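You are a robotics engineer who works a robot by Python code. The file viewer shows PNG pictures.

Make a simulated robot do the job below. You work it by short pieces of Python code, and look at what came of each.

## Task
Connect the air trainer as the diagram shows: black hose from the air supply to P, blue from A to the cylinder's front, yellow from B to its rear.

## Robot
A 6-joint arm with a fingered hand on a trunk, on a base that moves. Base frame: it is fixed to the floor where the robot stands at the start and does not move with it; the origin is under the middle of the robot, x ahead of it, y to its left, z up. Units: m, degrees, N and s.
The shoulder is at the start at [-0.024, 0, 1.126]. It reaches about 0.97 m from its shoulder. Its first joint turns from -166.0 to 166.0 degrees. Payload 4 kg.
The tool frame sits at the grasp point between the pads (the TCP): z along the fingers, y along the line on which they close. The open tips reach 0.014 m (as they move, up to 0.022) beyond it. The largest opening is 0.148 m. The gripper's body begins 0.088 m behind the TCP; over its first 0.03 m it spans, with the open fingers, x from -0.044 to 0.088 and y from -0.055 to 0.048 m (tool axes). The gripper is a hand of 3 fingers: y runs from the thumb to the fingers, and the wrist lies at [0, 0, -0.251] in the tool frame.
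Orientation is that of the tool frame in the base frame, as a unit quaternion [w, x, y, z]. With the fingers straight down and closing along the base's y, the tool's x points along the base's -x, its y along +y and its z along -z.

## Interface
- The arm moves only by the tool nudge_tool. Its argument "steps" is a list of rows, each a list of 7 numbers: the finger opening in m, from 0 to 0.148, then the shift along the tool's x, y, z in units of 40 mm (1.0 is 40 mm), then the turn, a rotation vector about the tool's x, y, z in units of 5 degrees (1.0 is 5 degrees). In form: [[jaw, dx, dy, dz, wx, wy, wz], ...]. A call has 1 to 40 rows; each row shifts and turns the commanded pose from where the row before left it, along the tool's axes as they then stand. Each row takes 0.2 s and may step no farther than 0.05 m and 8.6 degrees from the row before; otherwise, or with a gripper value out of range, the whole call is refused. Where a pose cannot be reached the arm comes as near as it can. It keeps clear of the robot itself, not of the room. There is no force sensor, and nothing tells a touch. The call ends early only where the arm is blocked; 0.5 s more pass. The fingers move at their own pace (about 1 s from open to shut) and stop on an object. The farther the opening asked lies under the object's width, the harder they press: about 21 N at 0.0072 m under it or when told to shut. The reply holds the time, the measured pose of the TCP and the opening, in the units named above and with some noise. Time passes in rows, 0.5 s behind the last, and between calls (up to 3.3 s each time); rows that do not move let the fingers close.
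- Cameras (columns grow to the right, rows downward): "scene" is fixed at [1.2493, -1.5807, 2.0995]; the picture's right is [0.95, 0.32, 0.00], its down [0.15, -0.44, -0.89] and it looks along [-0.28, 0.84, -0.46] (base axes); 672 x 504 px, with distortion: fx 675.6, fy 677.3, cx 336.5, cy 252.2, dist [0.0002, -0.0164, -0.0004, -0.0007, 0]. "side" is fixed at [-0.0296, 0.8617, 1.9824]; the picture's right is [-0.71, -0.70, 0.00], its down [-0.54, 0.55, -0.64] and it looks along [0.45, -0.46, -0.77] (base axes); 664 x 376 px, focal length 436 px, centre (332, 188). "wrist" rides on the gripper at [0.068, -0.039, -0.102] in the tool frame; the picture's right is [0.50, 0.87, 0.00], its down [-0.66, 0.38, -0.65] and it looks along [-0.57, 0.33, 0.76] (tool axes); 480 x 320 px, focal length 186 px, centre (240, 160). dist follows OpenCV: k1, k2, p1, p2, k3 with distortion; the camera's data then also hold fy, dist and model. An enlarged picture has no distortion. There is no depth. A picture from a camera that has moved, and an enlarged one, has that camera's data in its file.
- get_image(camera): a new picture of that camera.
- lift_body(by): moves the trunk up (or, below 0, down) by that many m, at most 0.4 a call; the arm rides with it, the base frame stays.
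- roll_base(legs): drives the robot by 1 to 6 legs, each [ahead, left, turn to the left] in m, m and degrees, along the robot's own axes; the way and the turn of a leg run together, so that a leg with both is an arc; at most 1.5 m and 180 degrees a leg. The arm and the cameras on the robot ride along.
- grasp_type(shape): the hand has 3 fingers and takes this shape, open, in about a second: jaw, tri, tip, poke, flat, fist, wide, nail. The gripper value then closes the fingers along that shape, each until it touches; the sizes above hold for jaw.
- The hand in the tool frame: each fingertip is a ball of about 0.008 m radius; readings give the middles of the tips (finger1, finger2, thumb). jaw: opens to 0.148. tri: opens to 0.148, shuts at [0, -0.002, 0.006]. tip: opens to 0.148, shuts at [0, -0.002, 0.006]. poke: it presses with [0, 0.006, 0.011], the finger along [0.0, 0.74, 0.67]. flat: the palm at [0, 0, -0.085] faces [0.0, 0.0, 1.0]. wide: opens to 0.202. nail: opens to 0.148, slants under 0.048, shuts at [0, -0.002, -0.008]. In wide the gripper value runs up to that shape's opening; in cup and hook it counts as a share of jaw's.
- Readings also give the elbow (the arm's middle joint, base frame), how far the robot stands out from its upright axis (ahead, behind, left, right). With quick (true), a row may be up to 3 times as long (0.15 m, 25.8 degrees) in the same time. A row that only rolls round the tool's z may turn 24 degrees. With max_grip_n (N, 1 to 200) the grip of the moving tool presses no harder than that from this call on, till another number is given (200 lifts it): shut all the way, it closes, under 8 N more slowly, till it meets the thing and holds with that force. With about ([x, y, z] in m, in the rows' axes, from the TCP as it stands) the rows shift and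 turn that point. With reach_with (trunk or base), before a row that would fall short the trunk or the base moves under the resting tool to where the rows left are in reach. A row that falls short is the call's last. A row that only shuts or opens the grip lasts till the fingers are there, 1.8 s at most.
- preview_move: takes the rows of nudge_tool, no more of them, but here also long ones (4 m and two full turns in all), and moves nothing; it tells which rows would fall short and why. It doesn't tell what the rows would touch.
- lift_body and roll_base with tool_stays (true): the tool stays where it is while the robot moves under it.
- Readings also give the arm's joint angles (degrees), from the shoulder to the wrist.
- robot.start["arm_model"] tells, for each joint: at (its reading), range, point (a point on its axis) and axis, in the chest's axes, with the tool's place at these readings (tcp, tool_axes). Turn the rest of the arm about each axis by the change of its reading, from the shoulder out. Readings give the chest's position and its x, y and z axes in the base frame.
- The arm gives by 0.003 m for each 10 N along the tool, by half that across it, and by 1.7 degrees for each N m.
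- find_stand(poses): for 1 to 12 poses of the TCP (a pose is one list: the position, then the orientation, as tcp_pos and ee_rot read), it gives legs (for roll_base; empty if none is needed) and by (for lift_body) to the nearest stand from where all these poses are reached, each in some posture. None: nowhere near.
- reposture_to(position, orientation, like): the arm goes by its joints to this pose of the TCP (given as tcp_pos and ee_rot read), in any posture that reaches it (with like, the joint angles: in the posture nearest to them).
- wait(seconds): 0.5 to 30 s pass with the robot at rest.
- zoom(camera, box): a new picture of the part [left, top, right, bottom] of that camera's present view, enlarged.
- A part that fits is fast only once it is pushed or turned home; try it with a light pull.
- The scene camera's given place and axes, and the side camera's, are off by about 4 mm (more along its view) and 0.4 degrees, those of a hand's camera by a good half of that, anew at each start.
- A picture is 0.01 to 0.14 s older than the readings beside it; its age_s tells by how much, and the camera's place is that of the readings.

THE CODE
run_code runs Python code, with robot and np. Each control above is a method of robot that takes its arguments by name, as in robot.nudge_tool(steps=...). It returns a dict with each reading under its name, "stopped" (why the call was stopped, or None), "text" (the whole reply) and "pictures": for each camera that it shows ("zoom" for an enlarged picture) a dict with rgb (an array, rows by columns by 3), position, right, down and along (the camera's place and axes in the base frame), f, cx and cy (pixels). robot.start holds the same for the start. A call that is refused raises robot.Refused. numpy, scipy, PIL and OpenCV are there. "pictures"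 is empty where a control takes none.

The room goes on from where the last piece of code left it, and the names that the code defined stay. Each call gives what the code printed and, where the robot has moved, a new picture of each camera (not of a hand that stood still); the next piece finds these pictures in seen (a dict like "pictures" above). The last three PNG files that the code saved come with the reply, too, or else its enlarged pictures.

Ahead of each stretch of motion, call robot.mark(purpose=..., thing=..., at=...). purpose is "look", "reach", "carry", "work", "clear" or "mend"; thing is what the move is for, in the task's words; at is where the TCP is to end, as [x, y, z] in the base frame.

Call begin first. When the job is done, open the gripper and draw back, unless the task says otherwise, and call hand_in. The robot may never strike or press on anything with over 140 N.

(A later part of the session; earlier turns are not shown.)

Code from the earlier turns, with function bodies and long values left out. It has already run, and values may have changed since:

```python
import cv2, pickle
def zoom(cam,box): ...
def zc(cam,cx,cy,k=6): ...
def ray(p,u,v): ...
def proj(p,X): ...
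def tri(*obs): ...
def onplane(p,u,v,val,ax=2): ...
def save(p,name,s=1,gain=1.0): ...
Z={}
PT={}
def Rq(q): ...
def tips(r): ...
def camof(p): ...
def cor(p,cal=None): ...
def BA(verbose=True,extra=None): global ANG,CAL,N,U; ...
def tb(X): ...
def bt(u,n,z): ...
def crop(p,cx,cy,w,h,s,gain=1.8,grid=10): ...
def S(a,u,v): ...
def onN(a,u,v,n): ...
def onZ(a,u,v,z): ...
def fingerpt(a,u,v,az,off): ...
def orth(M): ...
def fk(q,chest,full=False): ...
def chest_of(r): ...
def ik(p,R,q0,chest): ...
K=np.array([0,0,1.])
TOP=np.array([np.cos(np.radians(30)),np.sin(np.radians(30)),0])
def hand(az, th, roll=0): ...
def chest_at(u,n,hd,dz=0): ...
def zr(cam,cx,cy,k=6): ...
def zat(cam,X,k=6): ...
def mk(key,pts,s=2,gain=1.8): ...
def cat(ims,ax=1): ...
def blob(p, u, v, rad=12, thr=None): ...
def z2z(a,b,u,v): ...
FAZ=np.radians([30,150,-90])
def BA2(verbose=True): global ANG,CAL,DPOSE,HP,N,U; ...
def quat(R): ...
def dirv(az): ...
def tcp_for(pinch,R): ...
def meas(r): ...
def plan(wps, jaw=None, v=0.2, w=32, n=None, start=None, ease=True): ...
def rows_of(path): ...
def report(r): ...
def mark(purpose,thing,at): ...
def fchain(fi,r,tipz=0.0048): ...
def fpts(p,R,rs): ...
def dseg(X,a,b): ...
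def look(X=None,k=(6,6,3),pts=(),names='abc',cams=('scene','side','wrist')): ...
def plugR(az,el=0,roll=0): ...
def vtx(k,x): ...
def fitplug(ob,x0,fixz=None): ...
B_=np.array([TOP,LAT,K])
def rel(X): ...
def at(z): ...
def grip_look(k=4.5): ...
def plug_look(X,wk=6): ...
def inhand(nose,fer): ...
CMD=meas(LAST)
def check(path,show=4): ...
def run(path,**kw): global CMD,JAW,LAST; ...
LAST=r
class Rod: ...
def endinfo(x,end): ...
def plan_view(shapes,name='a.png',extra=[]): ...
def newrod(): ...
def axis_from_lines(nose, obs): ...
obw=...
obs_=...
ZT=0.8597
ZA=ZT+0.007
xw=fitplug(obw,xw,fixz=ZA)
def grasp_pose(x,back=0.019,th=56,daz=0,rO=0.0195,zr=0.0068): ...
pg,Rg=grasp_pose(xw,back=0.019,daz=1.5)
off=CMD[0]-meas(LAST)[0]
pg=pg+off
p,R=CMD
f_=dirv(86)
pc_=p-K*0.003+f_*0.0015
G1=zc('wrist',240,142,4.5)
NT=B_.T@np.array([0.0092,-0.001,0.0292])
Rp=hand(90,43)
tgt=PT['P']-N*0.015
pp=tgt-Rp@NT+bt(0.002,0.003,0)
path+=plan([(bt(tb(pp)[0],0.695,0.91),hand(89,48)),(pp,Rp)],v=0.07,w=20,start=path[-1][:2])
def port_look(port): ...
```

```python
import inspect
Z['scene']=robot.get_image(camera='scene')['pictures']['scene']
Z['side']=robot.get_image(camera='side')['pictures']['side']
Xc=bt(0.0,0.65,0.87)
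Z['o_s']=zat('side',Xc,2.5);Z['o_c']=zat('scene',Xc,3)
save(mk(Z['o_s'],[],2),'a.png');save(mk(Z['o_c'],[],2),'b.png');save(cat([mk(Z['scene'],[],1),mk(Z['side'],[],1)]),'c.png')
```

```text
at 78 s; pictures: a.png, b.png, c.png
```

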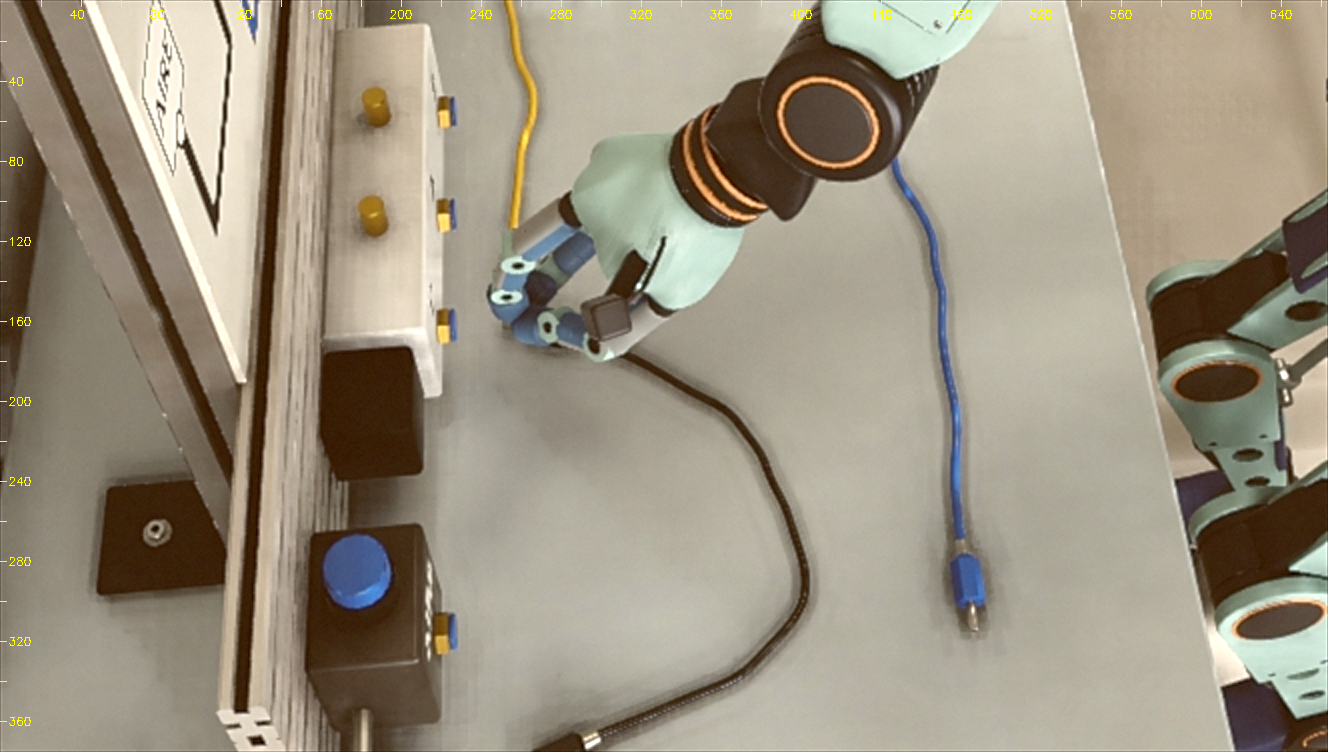

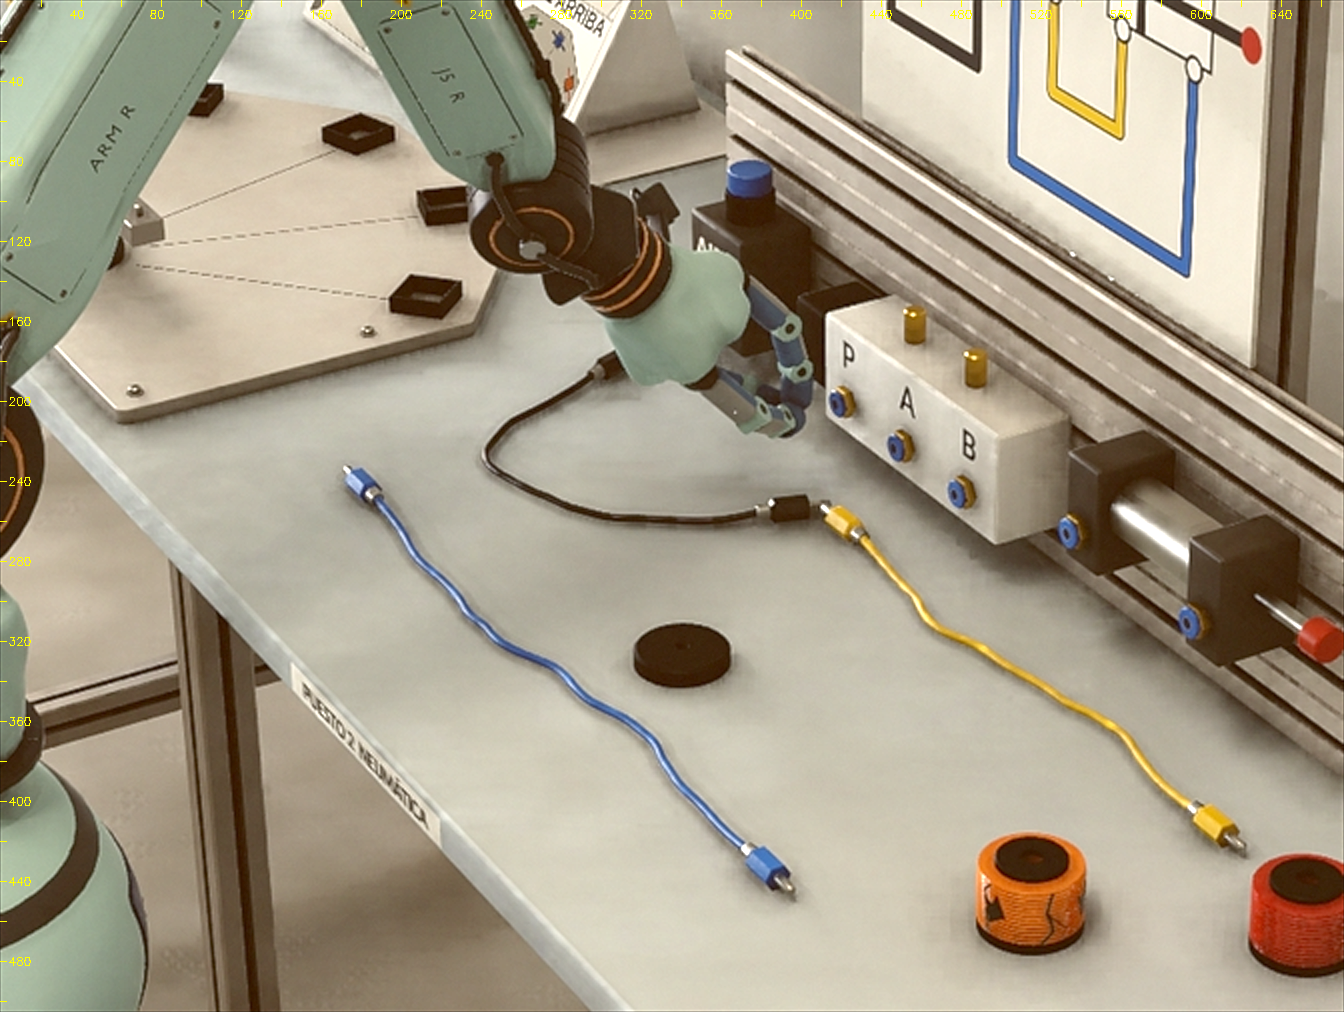

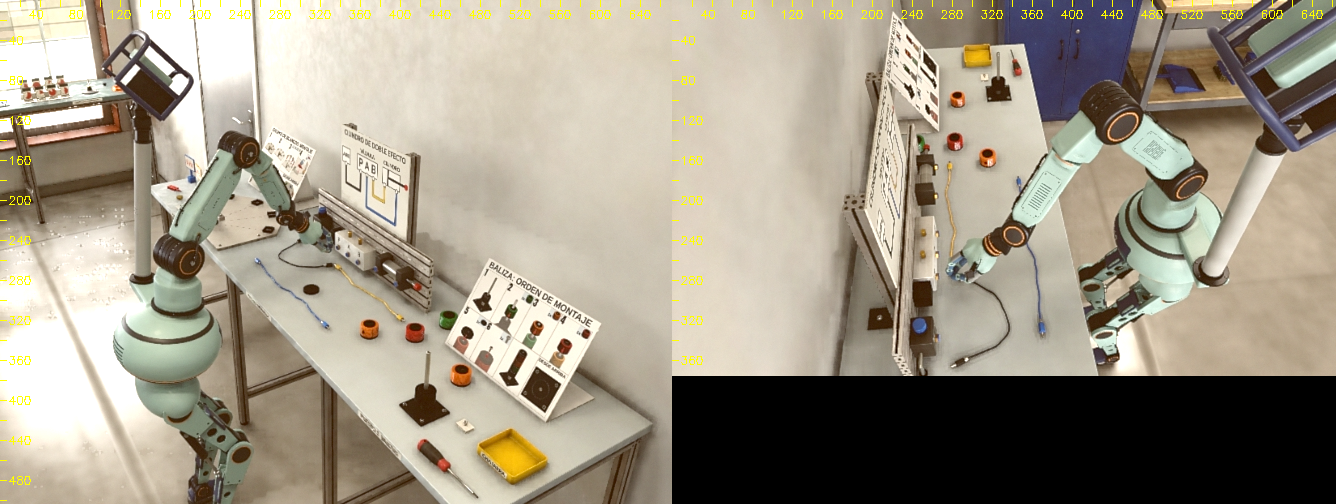

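```python
X=bt(0.038,0.712,ZA)
plug_look(X,wk=5)
print(proj(cor(Z['k_w']),X),proj(cor(Z['k_c']),X),proj(cor(Z['k_s']),X))
uc=proj(cor(Z['k_c']),X)
save(crop(Z['k_c'],int(uc[0])+10,int(uc[1]),160,100,8,gain=2.3),'c.png')
```

```text
[239.8958 160.0941] [335.6153 252.5594] [332.2598 188.0568]
at 78 s; pictures: a.png, b.png, c.png
```

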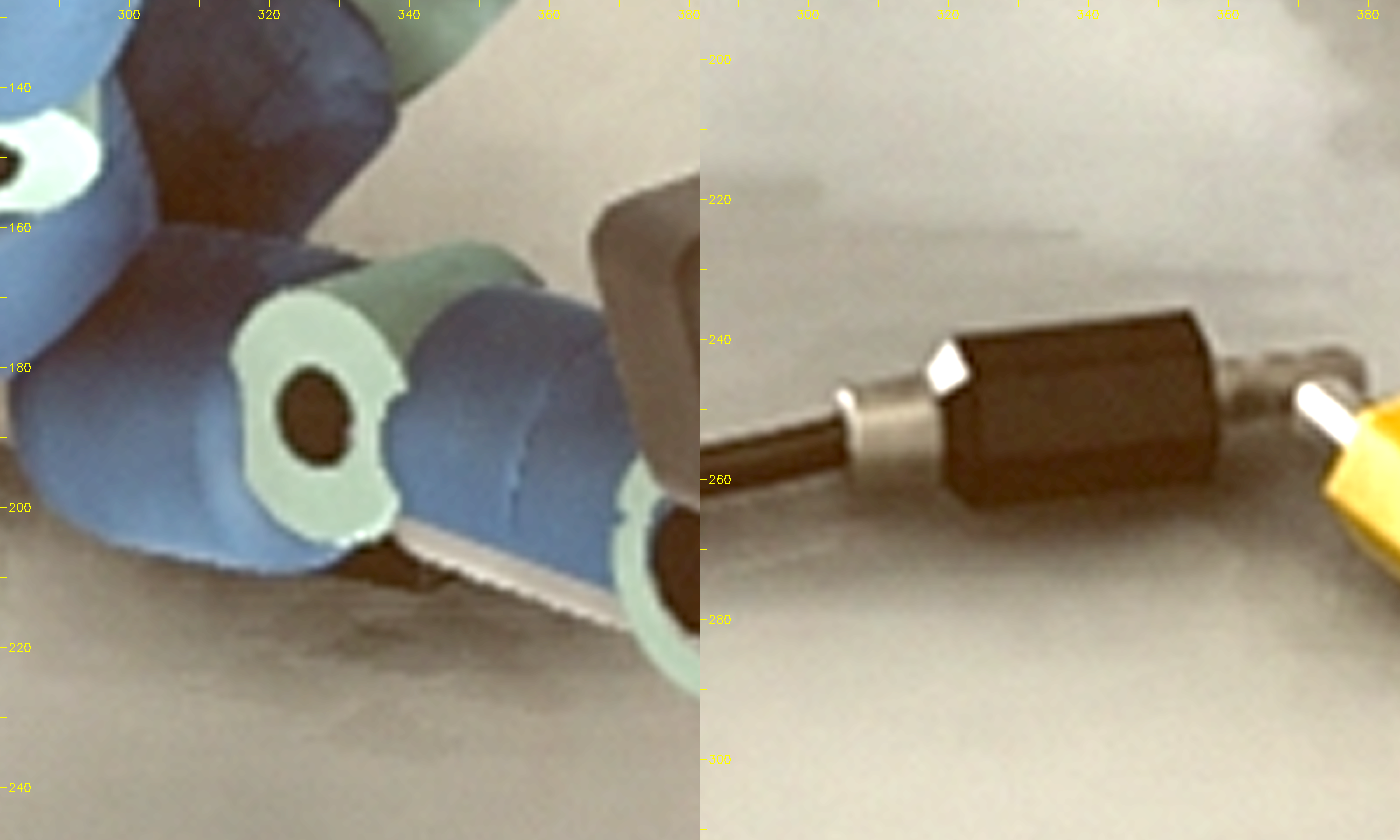

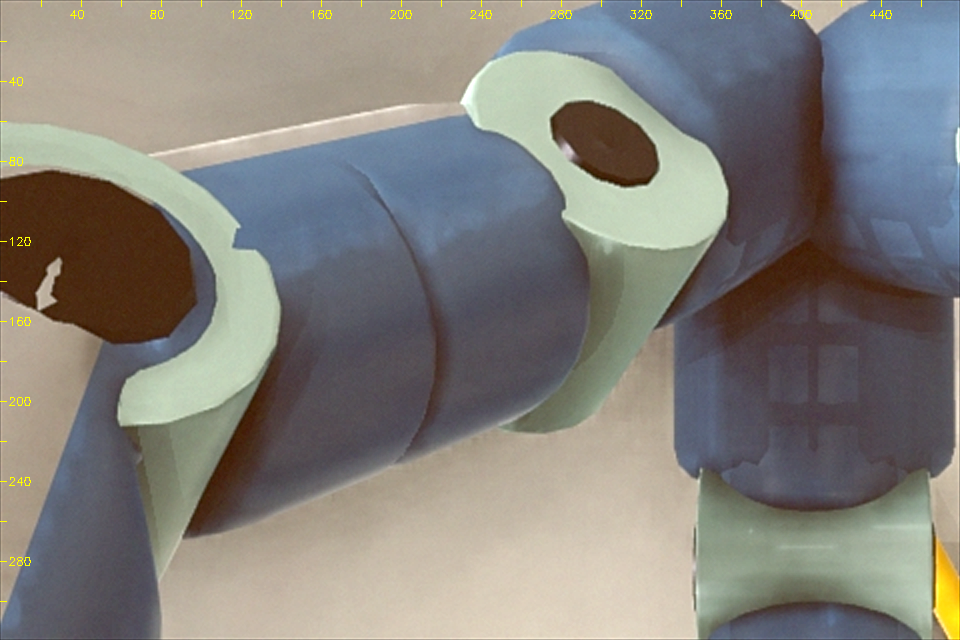

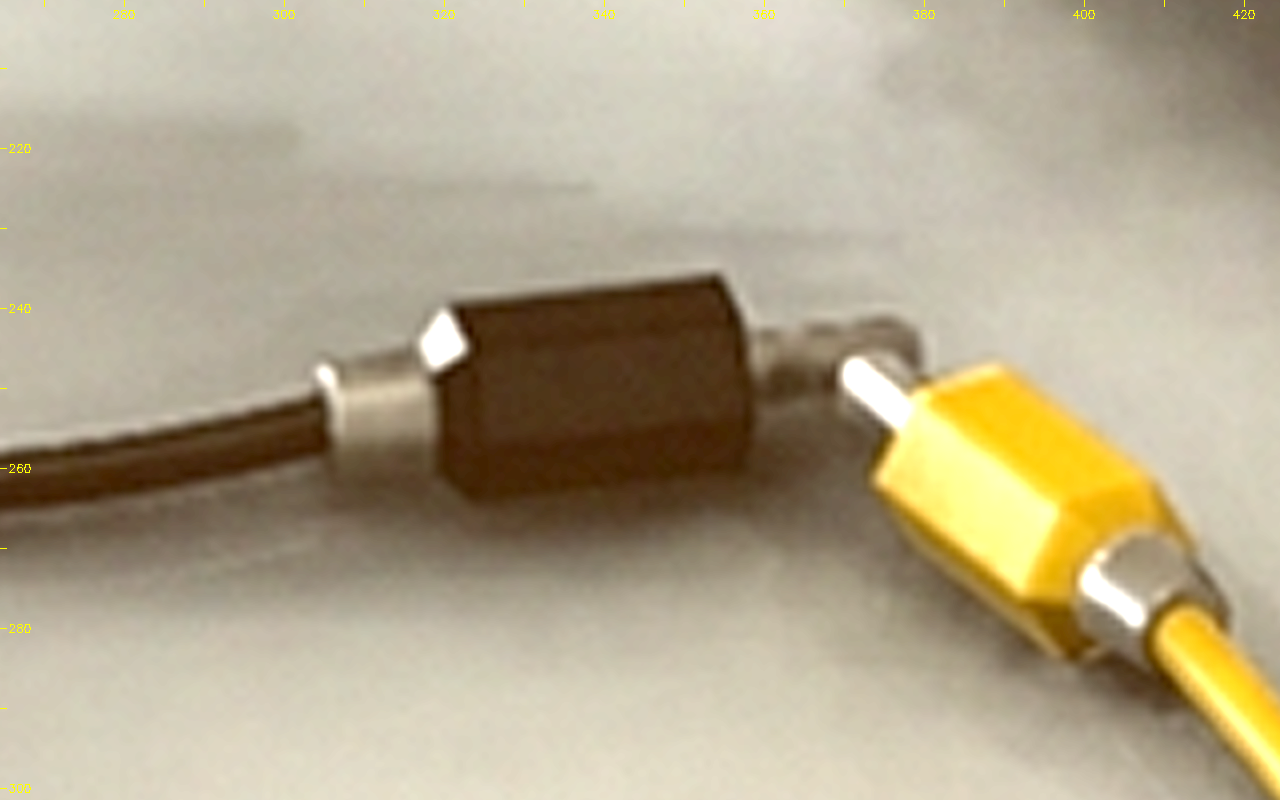

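```python
ob=[('k_c',vtx(1,-0.022),321.5,239.7),('k_c',vtx(1,0),354.5,235.8),('k_c',vtx(2,-0.022),323.3,245.3),('k_c',vtx(2,0),356.8,242),
('k_c',vtx(3,-0.022),324,258),('k_c',vtx(3,0),358.3,254.5),('k_c',vtx(4,-0.022),324,263.8),('k_c',vtx(4,0),357.5,260.3),
('k_c',np.array([-0.033,0,0]),305.3,255),('k_c',np.array([0.015,0,0]),379.5,245)]
xk=fitplug(ob,[0.04,0.72,ZA,70,0,0],ZA)
oby=[('k_c',vtx(0,0),373.7,261.5),('k_c',vtx(1,0),379.8,249.8),('k_c',vtx(2,0),389.5,247),('k_c',vtx(0,-0.022),393,276.2),('k_c',vtx(1,-0.022),397,264.8),('k_c',vtx(2,-0.022),408.5,262)]
xy=fitplug(oby,[0.06,0.734,ZA,180,0,0],ZA)
def wire(key,x,cx,cy,w,h,s,gain=2.3):
    b=crop(Z[key],cx,cy,w,h,s,gain=gain);x0=int(cx-w/2);y0=int(cy-h/2);o=bt(*x[:3]);R=plugR(*x[3:6]);c=cor(Z[key])
    def P(m):
        uv=proj(c,o+R@m);return (int((uv[0]-x0+0.5)*s),int((uv[1]-y0+0.5)*s))
    for k in range(6):
        cv2.line(b,P(vtx(k,0)),P(vtx(k,-0.022)),(0,255,0),1)
        for xx in (0,-0.022): cv2.line(b,P(vtx(k,xx)),P(vtx(k+1,xx)),(0,255,0),1)
    cv2.line(b,P(np.array([0.015,0,0])),P(np.array([-0.033,0,0])),(255,0,0),1)
    return b
save(wire('k_c',xk,345,252,160,100,8),'a.png')
print(tb(bt(*xk[:3])+dirv(xk[3])*0.012),tb(bt(*xy[:3])+dirv(xy[3])*0.012))
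```

```text
fit [ 0.0397  0.726   0.8667 71.8364  0.1518  1.0907] rms 0.5
fit [  0.0606   0.7345   0.8667 180.4808   0.0718  -0.185 ] rms 0.42
[0.0434 0.7374 0.8667] [0.0486 0.7344 0.8667]
at 78 s; pictures: a.png
```

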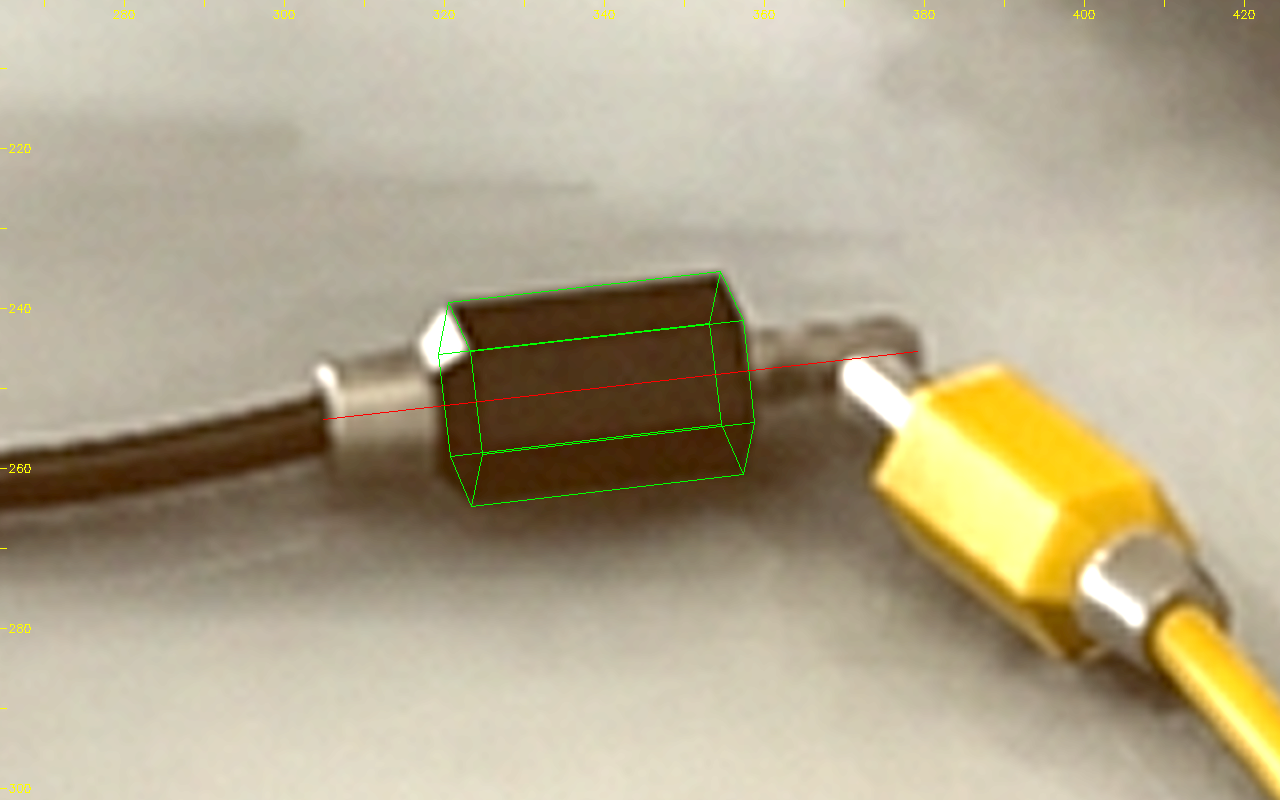

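```python
def tip_pose(x,ahead,ztop,th,r=0.021,tz=0.0048,lat=0.0):
    R=hand(x[3],th);c=bt(x[0],x[1],ZT+ztop)+dirv(x[3])*ahead+dirv(x[3]+90)*lat
    return c-R@(r*TOP+tz*K),R
pre=tip_pose(xk,0.001,0.029,23.6)
path=plan([pre],jaw=0.026,v=0.12,w=28)
Q=check(path)
for (p,R,j) in path:
    P=np.array([tb(a) for a in fpts(p,R,[0.021]*3)]);print(tb(p).round(4),P[:,1].max().round(4))
g=tip_pose(xk,0.0095,0.020,23.6);P=np.array([tb(a) for a in fpts(*g,[0.021]*3)]);print(P[P[:,1].argmax()])
q=Q[-1]
for th,z in [(24,0.88),(40,0.89),(60,0.90),(75,0.92),(90,0.92)]:
    q,e=ik(bt(0.02,0.71,z),hand(85,th),q,chest_of(LAST));print(th,q.round(0),round(e,4))
```

```text
7 rows; max joint step [ 0.  1.  0.  3. 21.  2. 17.] min|j6| 15.0 end [-18.  37.   0. 100. 135. -22. -46.]
[0.0199 0.7214 0.9316] 0.7434
[0.0219 0.7193 0.9246] 0.7427
[0.0248 0.7162 0.9146] 0.7415
[0.0276 0.7131 0.9047] 0.7401
[0.0305 0.7099 0.8947] 0.7384
[0.0325 0.7078 0.8877] 0.7371
[0.0334 0.7068 0.8847] 0.7365
[0.0458 0.7446 0.9002]
24 [-17.  37.   0. 101. 139. -16. -62.] 0.0
40 [-19.  35.   0. 113.  53. -21.  25.] 0.0
60 [-22.  40.   0. 121.  32. -51.  50.] 0.0
75 [-23.  45.   0. 123.  29. -72.  55.] 0.0
90 [-23.  56.   0. 119.  27. -92.  58.] 0.0
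at 78 s; pictures: none, as the robot has not moved
```

```python
path=plan([pre],jaw=0.026,n=9)
check(path)
mark('reach','black hose plug',pre[0])
r=run(path,max_grip_n=7)
def rel(x,r=None):
    o=bt(x[0],x[1],ZT);R=plugR(x[3])
    print('tips rel hex front/table',((tips(r or LAST)-o)@R*1000).round(1).tolist())
rel(xk)
X=bt(*xk[:3])-dirv(xk[3])*0.01
plug_look(X,wk=4)
```

```text
9 rows; max joint step [ 0.  1.  0.  2. 15.  2. 13.] min|j6| 15.0 end [-18.  37.   0. 100. 135. -22. -46.]
t 80.0 stopped None tcp [ 33.4072 704.5052 884.5   ] err mm [ 0.0051 -2.3386 -0.1912] err deg [-0.09 -0.09  0.19]
 grip 0.0265 tips(top,lat,z) [[20.2, -0.2, 4.9], [-10.4, 17.6, 5.1], [-10.4, -17.8, 6.3]] q [-17.6, 36.3, 0.0, 100.6, 135.2, -22.1, -45.7]
tips rel hex front/table [[-1.9, -0.4, 28.4], [-29.8, -18.4, 16.0], [-29.4, 17.0, 14.8]]
at 80 s; pictures: scene, wrist, side, a.png, b.png
```

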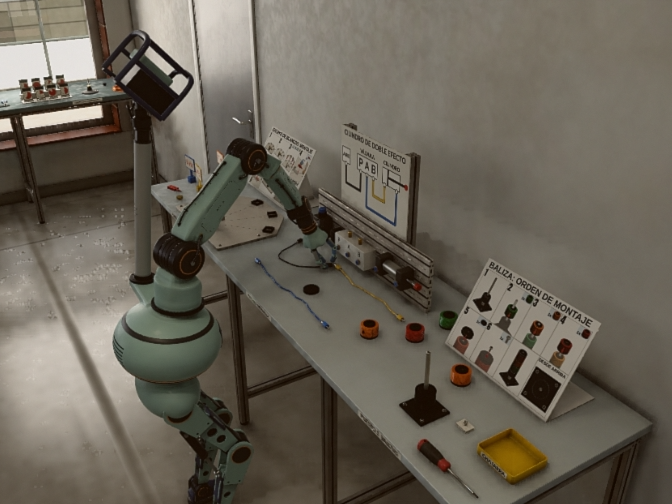

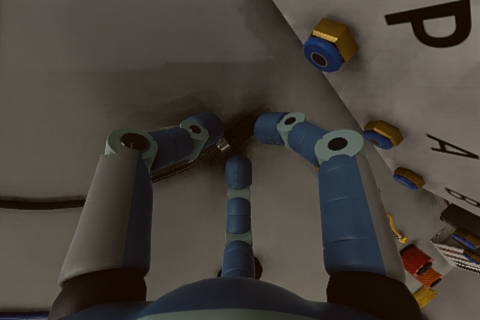

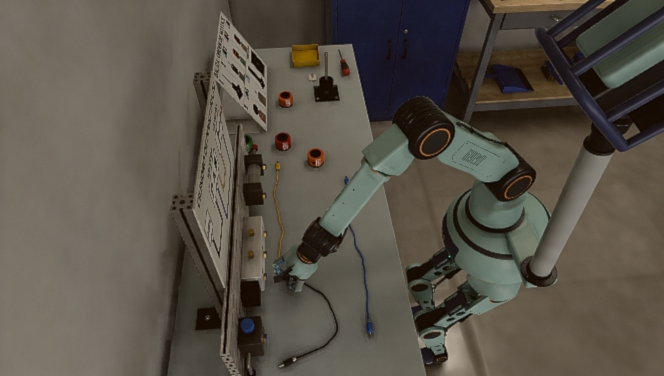

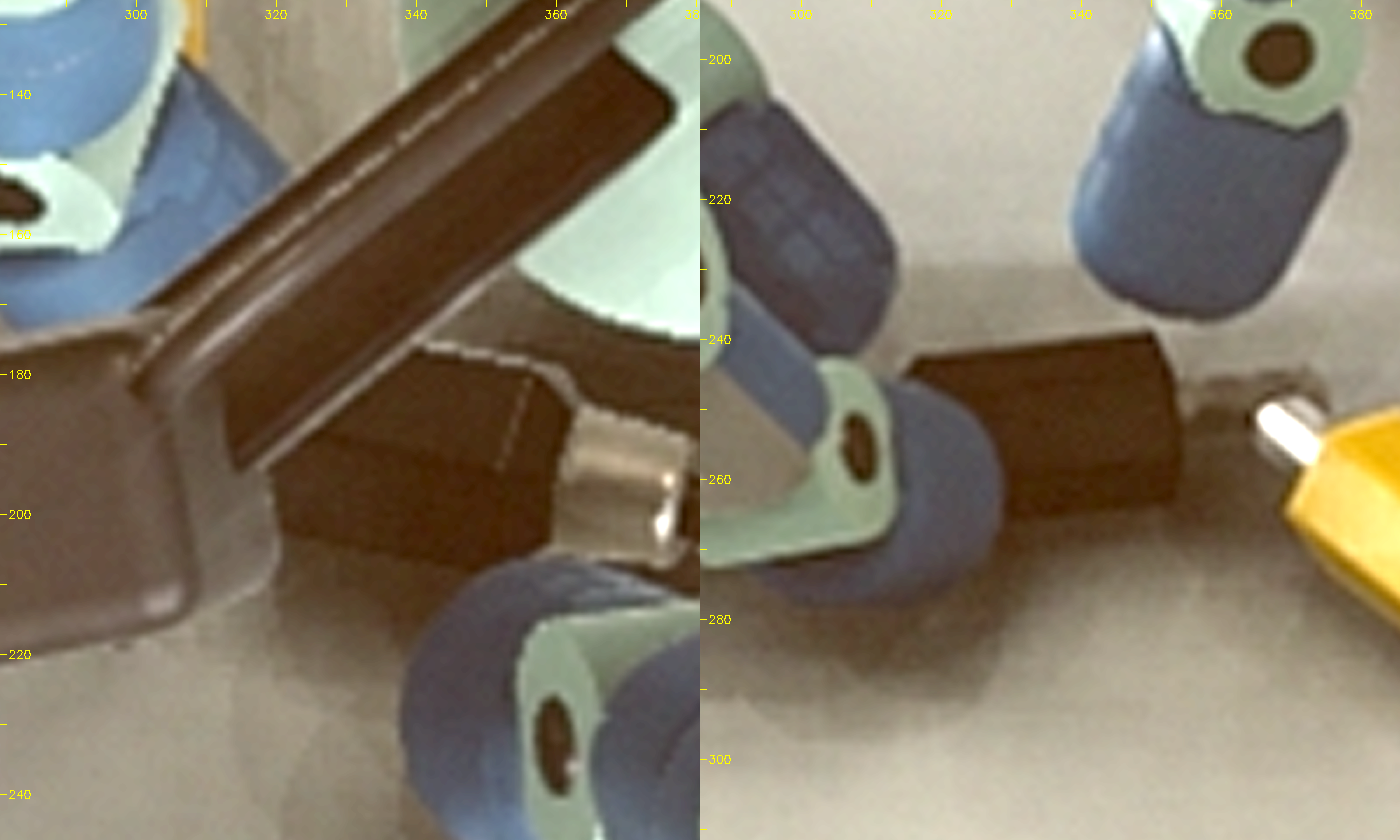

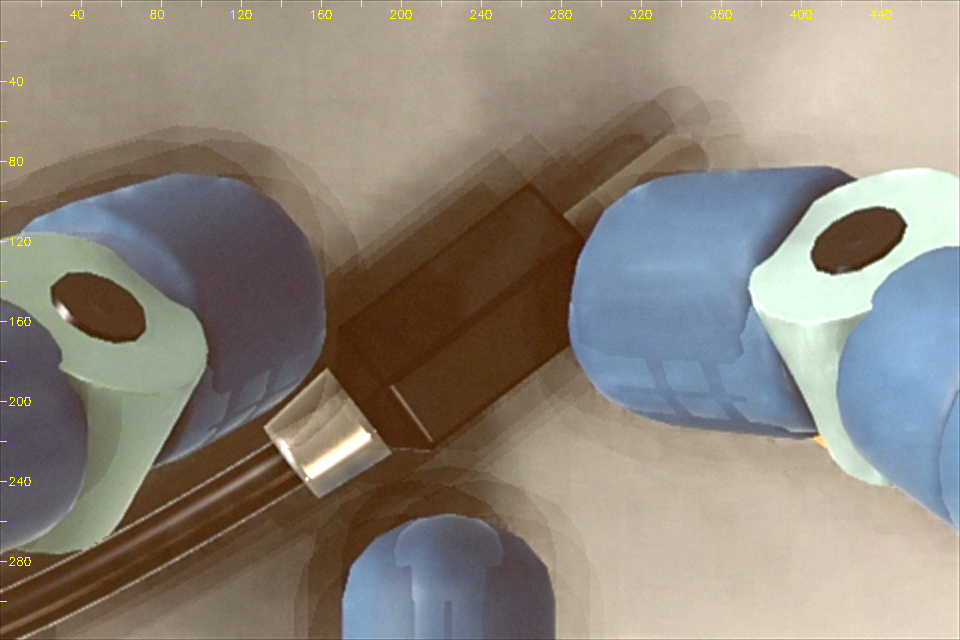

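```python
ob=[('k_c',vtx(1,-0.022),316.7,242.6),('k_c',vtx(1,0),349.7,238.8),('k_c',vtx(2,0),352,245),('k_c',vtx(3,0),354,257.6),('k_c',vtx(4,0),353,263.2),
('k_s',vtx(2,-0.022),356.5,179.8),('k_s',vtx(1,-0.022),352,193.8),('k_s',vtx(0,-0.022),351.5,207.3),
('k_w',vtx(0,0),265,90.5),('k_w',vtx(1,0),291,119),('k_w',vtx(0,-0.022),169,163),('k_w',vtx(1,-0.022),194,192),('k_w',vtx(2,-0.022),217,222)]
x2=fitplug(ob[:8],xk,ZA)
x3=fitplug(ob[8:],xk,ZA)
x4=fitplug(ob,xk,None)
def wire(key,x,cx,cy,w,h,s,gain=2.3,balls=True):
    b=crop(Z[key],cx,cy,w,h,s,gain=gain);x0=int(cx-w/2);y0=int(cy-h/2);c=cor(Z[key])
    def PW(X):
        uv=proj(c,X);return (int((uv[0]-x0+0.5)*s),int((uv[1]-y0+0.5)*s))
    if x is not None:
        o=bt(*x[:3]);R=plugR(*x[3:6]);P=lambda m:PW(o+R@m)
        for k in range(6):
            cv2.line(b,P(vtx(k,0)),P(vtx(k,-0.022)),(0,255,0),1)
            for xx in (0,-0.022): cv2.line(b,P(vtx(k,xx)),P(vtx(k+1,xx)),(0,255,0),1)
        cv2.line(b,P(np.array([0.015,0,0])),P(np.array([-0.033,0,0])),(255,0,0),1)
    if balls:
        for t_ in tips(LAST):
            a=np.array(PW(t_));rr=np.linalg.norm(np.array(PW(t_+0.008*np.array(c['right'])))-a)
            cv2.circle(b,tuple(int(v) for v in a),int(rr),(255,255,0),1)
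    return b
save(cat([wire('k_s',x2,332,195,100,120,7),wire('k_c',x2,336,245,100,120,7)]),'a.png');save(wire('k_w',x3,240,160,480,320,2),'b.png')
rel(x2);rel(x3)
```

```text
fit [ 0.0396  0.726   0.8666 71.3666  0.0223  0.3594] rms 0.58
fit [ 0.0398  0.727   0.8665 72.0713 -0.004   0.9749] rms 0.8
fit [ 0.0398  0.7268  0.8663 71.768  -0.4564  1.7435] rms 1.12
tips rel hex front/table [[-1.9, -0.5, 28.4], [-29.6, -18.7, 16.0], [-29.6, 16.7, 14.8]]
tips rel hex front/table [[-2.9, -0.6, 28.4], [-30.9, -18.5, 16.0], [-30.4, 16.9, 14.8]]
at 80 s; pictures: a.png, b.png
```

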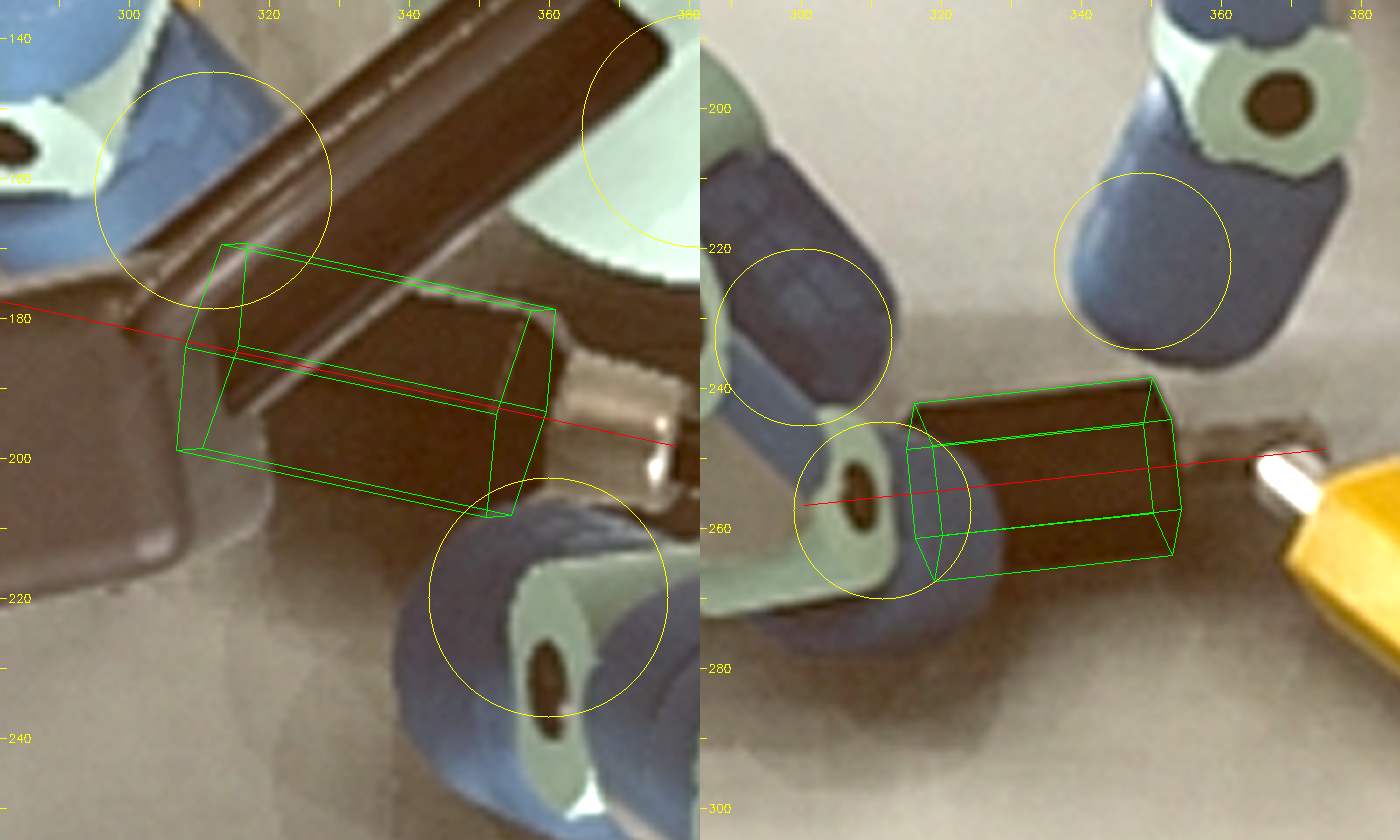

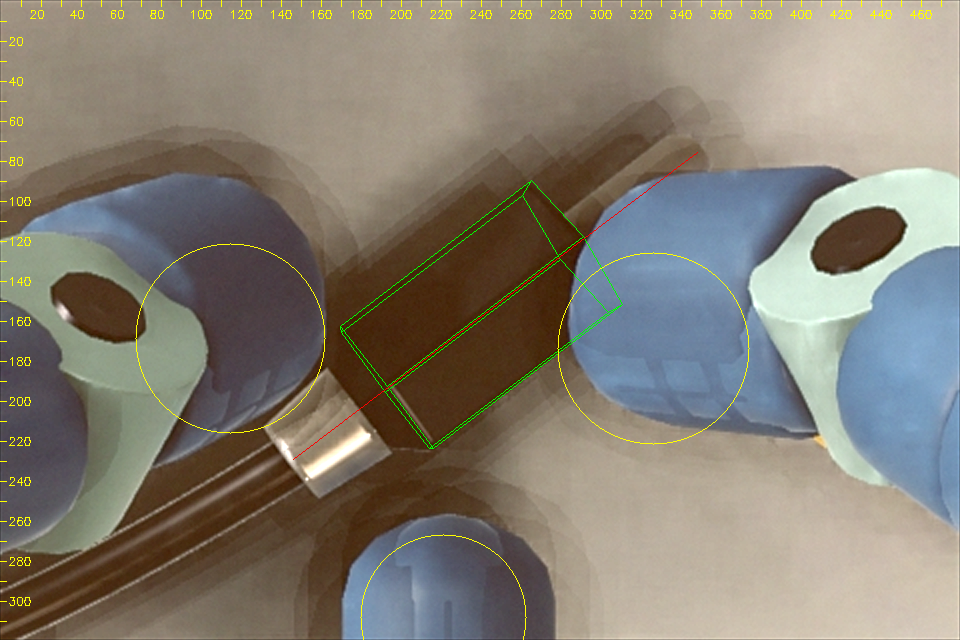

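```python
TB=0.0203*TOP+0.005*K   # top fingertip in the tool frame at opening 0.026
def topose(c,az,th,roll=0):
    R=hand(az,th,roll);return c-R@TB,R
c0=CMD[0]+CMD[1]@TB
az=71.6
c1=c0+dirv(az+90)*0.0005-K*0.0086
c2=c1+dirv(az)*0.008
p1=plan([topose(c1,az,19.5,1)],n=4)
p2=plan([topose(c2,az,19.5,1)],n=4,start=p1[-1][:2],ease=False)
path=p1+p2
check(path)
mark('reach','black hose plug',path[-1][0])
r=run(path)
rel(x2)
X=bt(*xk[:3])-dirv(xk[3])*0.01
plug_look(X,wk=4)
save(cat([wire('k_s',x2,332,195,100,120,7),wire('k_c',x2,336,245,100,120,7)]),'a.png')
```

```text
8 rows; max joint step [0. 0. 0. 1. 5. 1. 5.] min|j6| 22.0 end [-16.  38.   0.  96. 150. -24. -61.]
t 82.1 stopped None tcp [ 32.7936 711.0223 879.2   ] err mm [-2.481  -3.4178  1.6263] err deg [-0.21  0.19  0.52]
 grip 0.0265 tips(top,lat,z) [[22.2, 0.1, 5.9], [-10.4, 17.6, 5.1], [-10.4, -17.8, 6.3]] q [-15.8, 37.9, 0.0, 96.5, 150.6, -24.1, -61.5]
tips rel hex front/table [[6.5, 1.9, 21.3], [-24.3, -15.9, 10.9], [-24.3, 19.6, 10.5]]
at 82 s; pictures: scene, wrist, side, b.png, a.png
```

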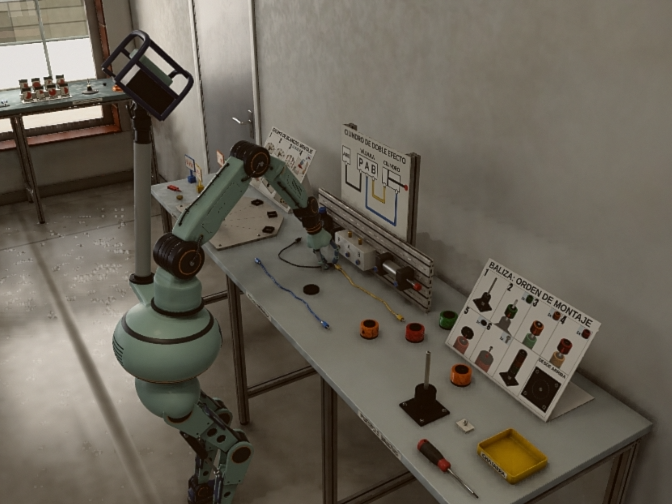

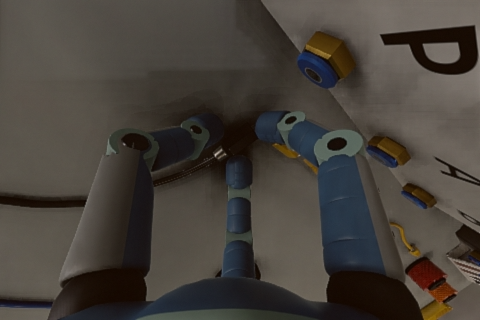

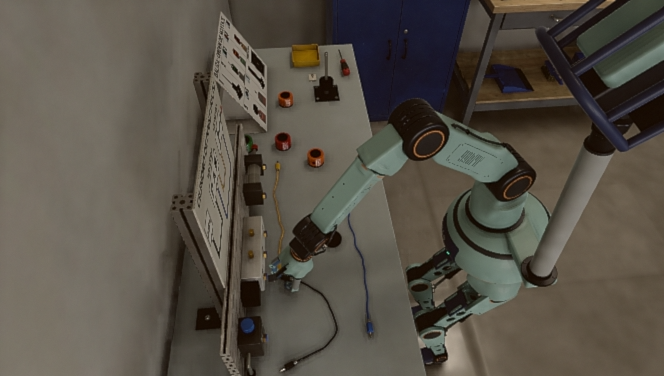

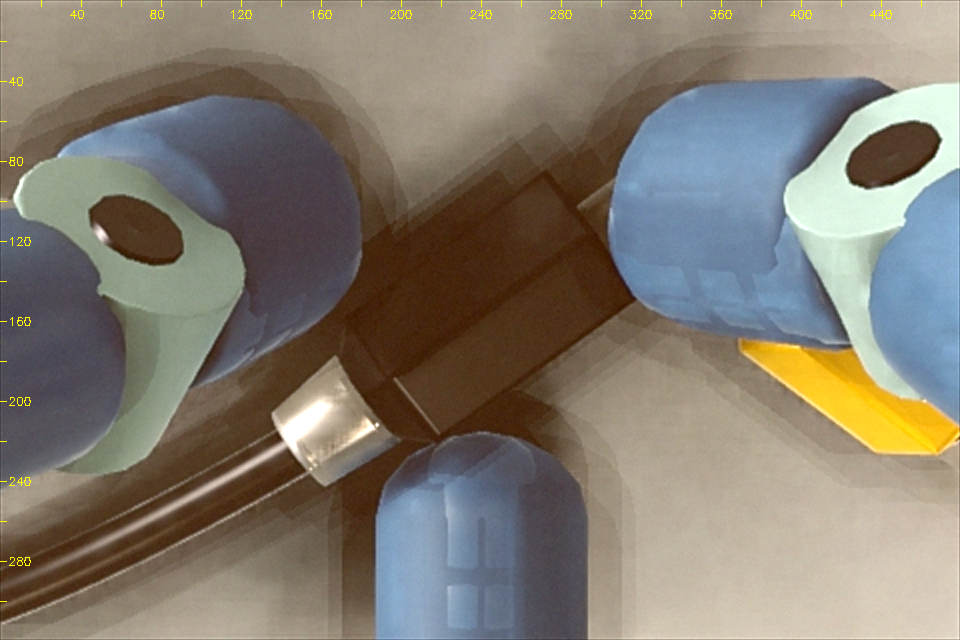

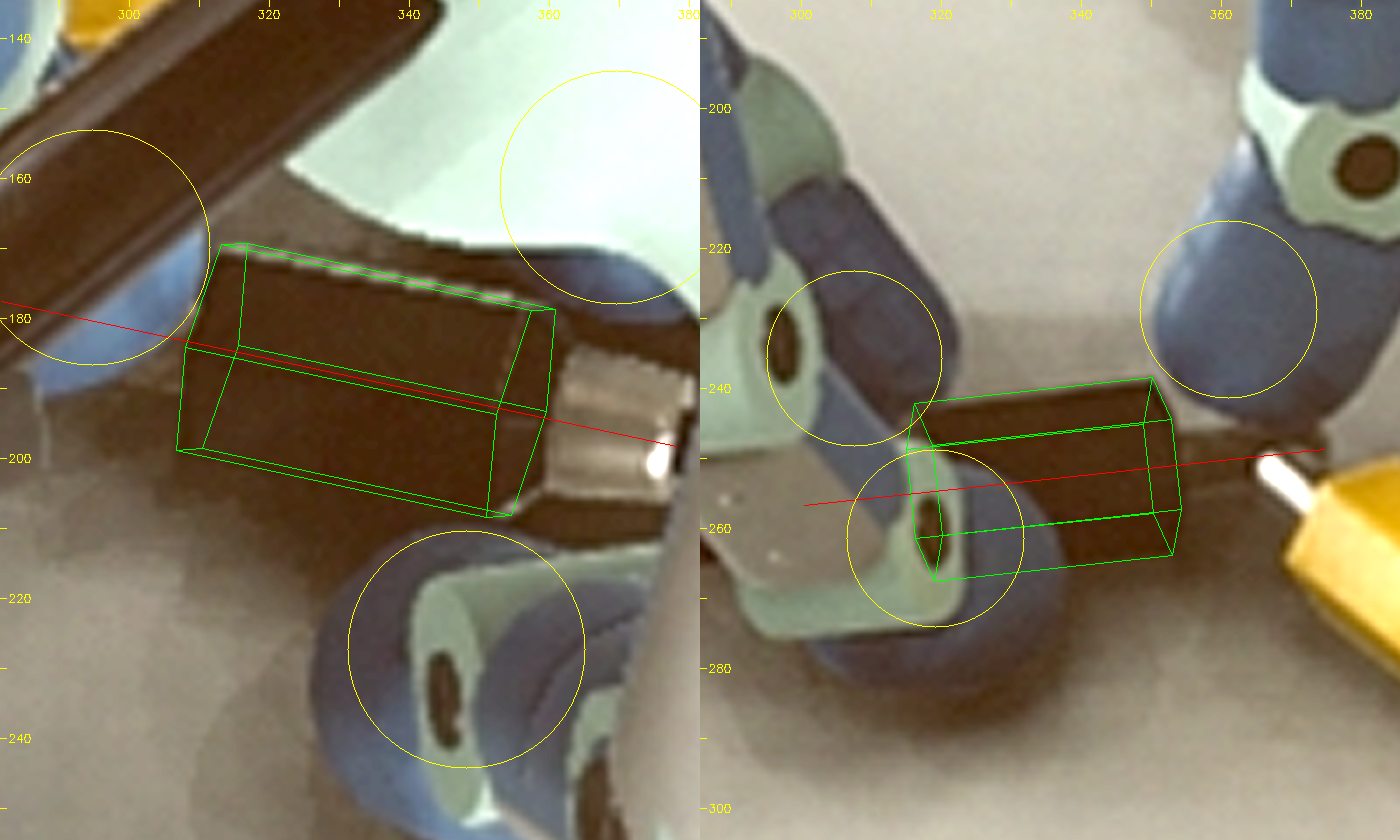

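```python
from scipy.spatial import ConvexHull
_sp=np.random.RandomState(0).normal(size=(1500,3));_sp/=np.linalg.norm(_sp,axis=1)[:,None]
FM=dict(ang=48,dr=0.0015,dz=0.0020,ra=0.0092,rb=0.0095,c=0.0065)
def fsupport(fi,n,fm=None):
    # support offset (tool frame) from the tip reading in direction n (tool frame)
    fm=fm or FM
    e=np.array([np.cos(FAZ[fi]),np.sin(FAZ[fi]),0]);a=np.cos(np.radians(fm['ang']))*K-np.sin(np.radians(fm['ang']))*e
    d=np.cos(np.radians(fm['ang']))*e+np.sin(np.radians(fm['ang']))*K;l=np.cross(K,e)
    n=np.atleast_2d(n);A=fm['ra']-fm['c'];B=fm['rb']-fm['c']
    nd=n@d;nl=n@l;den=np.sqrt((A*nd)**2+(B*nl)**2)+1e-12
    return e*fm['dr']+K*fm['dz']+fm['c']*n+np.outer(A*A*nd/den,d)+np.outer(B*B*nl/den,l)-np.outer((n@a<0)*0.012,a)
def silo(key,cx,cy,w,h,s,r=None,fm=None,gain=2.3,x=None):
    b=wire(key,x,cx,cy,w,h,s,gain,balls=False);x0=int(cx-w/2);y0=int(cy-h/2);c=cor(Z[key]);p,R=meas(r or LAST)
    for fi,t_ in enumerate(tips(r or LAST)):
        P=t_+fsupport(fi,_sp,fm)@R.T
        uv=np.array([proj(c,X) for X in P]);H=uv[ConvexHull(uv).vertices]
        cv2.polylines(b,[((H-[x0-0.5,y0-0.5])*s).astype(np.int32)],True,(255,255,0),1)
    return b
save(silo('k_w',240,160,480,320,3),'a.png');save(cat([silo('k_s',332,195,100,120,7),silo('k_c',336,245,100,120,7)]),'b.png')
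```

```text
at 82 s; pictures: a.png, b.png
```

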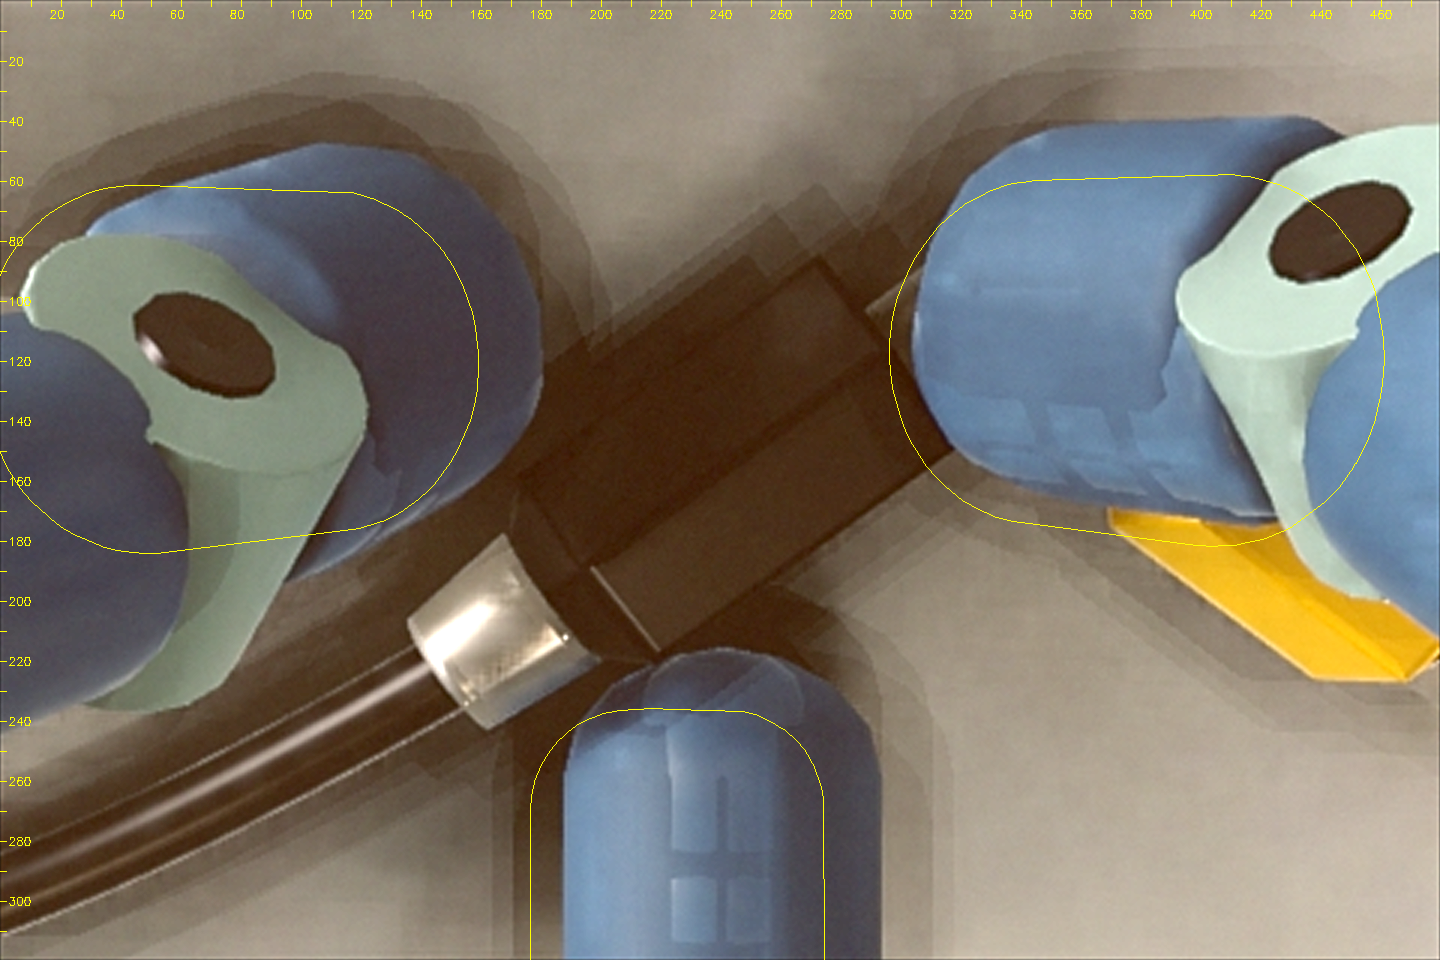

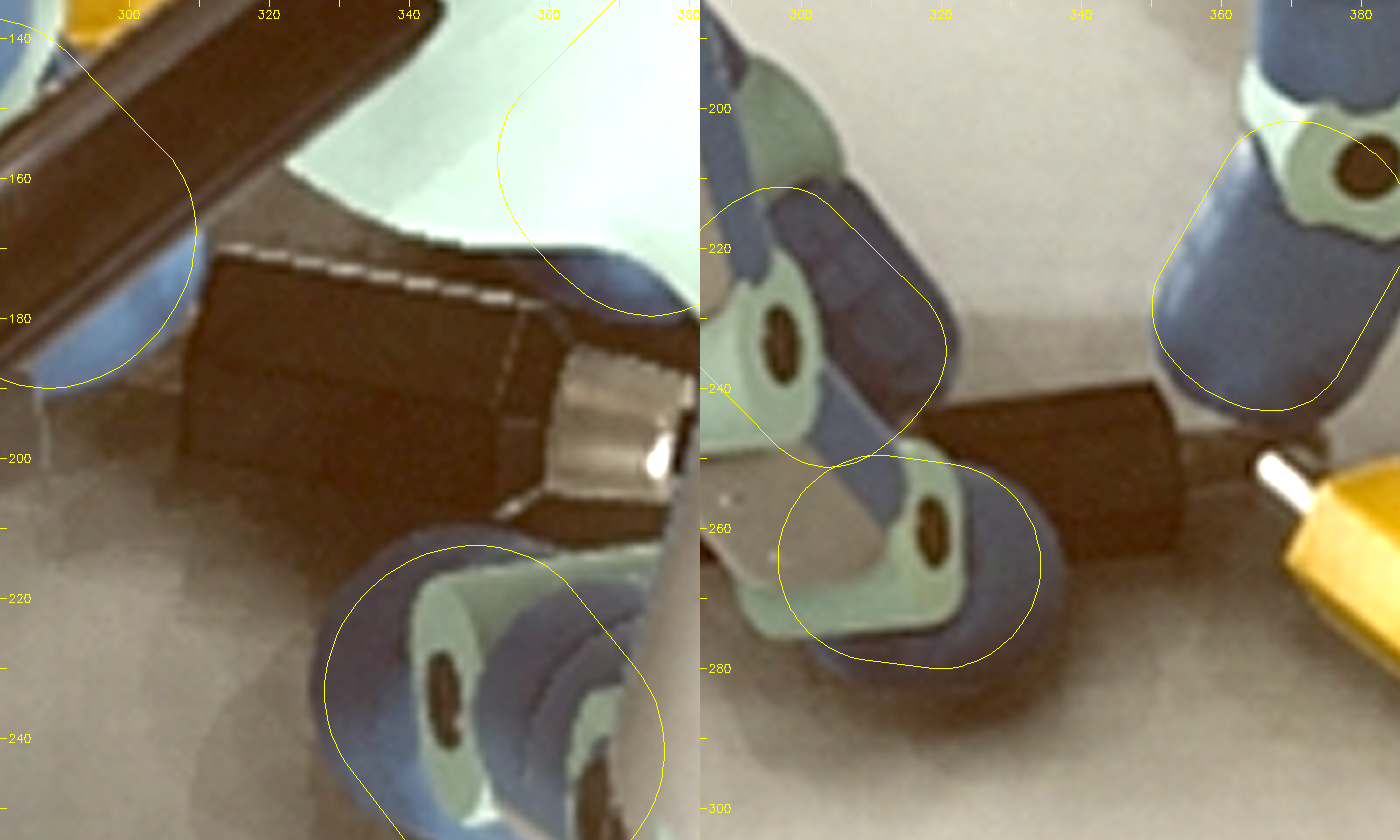

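```python
r_=robot.zoom(camera='wrist',box=[180,100,300,180]);print(r_.keys());print(r_['text'])
for i in range(4):
    r_=robot.get_image(camera='wrist');p_=r_['pictures']['wrist'];print([k for k in r_.keys()][:5],tb(np.array(p_['position']))*1000, r_.get('tcp_pos'))
```

```text
dict_keys(['stopped', 'text', '4.00 times; it has an f, cx and cy of its own', 'pictures'])
4.00 times; it has an f, cx and cy of its own
['stopped', 'text', 'taken', 'pictures'] [-26.4708 737.0098 988.1   ] None
['stopped', 'text', 'taken', 'pictures'] [-26.4708 737.0098 988.1   ] None
['stopped', 'text', 'taken', 'pictures'] [-26.4708 737.0098 988.1   ] None
['stopped', 'text', 'taken', 'pictures'] [-26.4708 737.0098 988.1   ] None
at 82 s; pictures: 236_zoom.png
```

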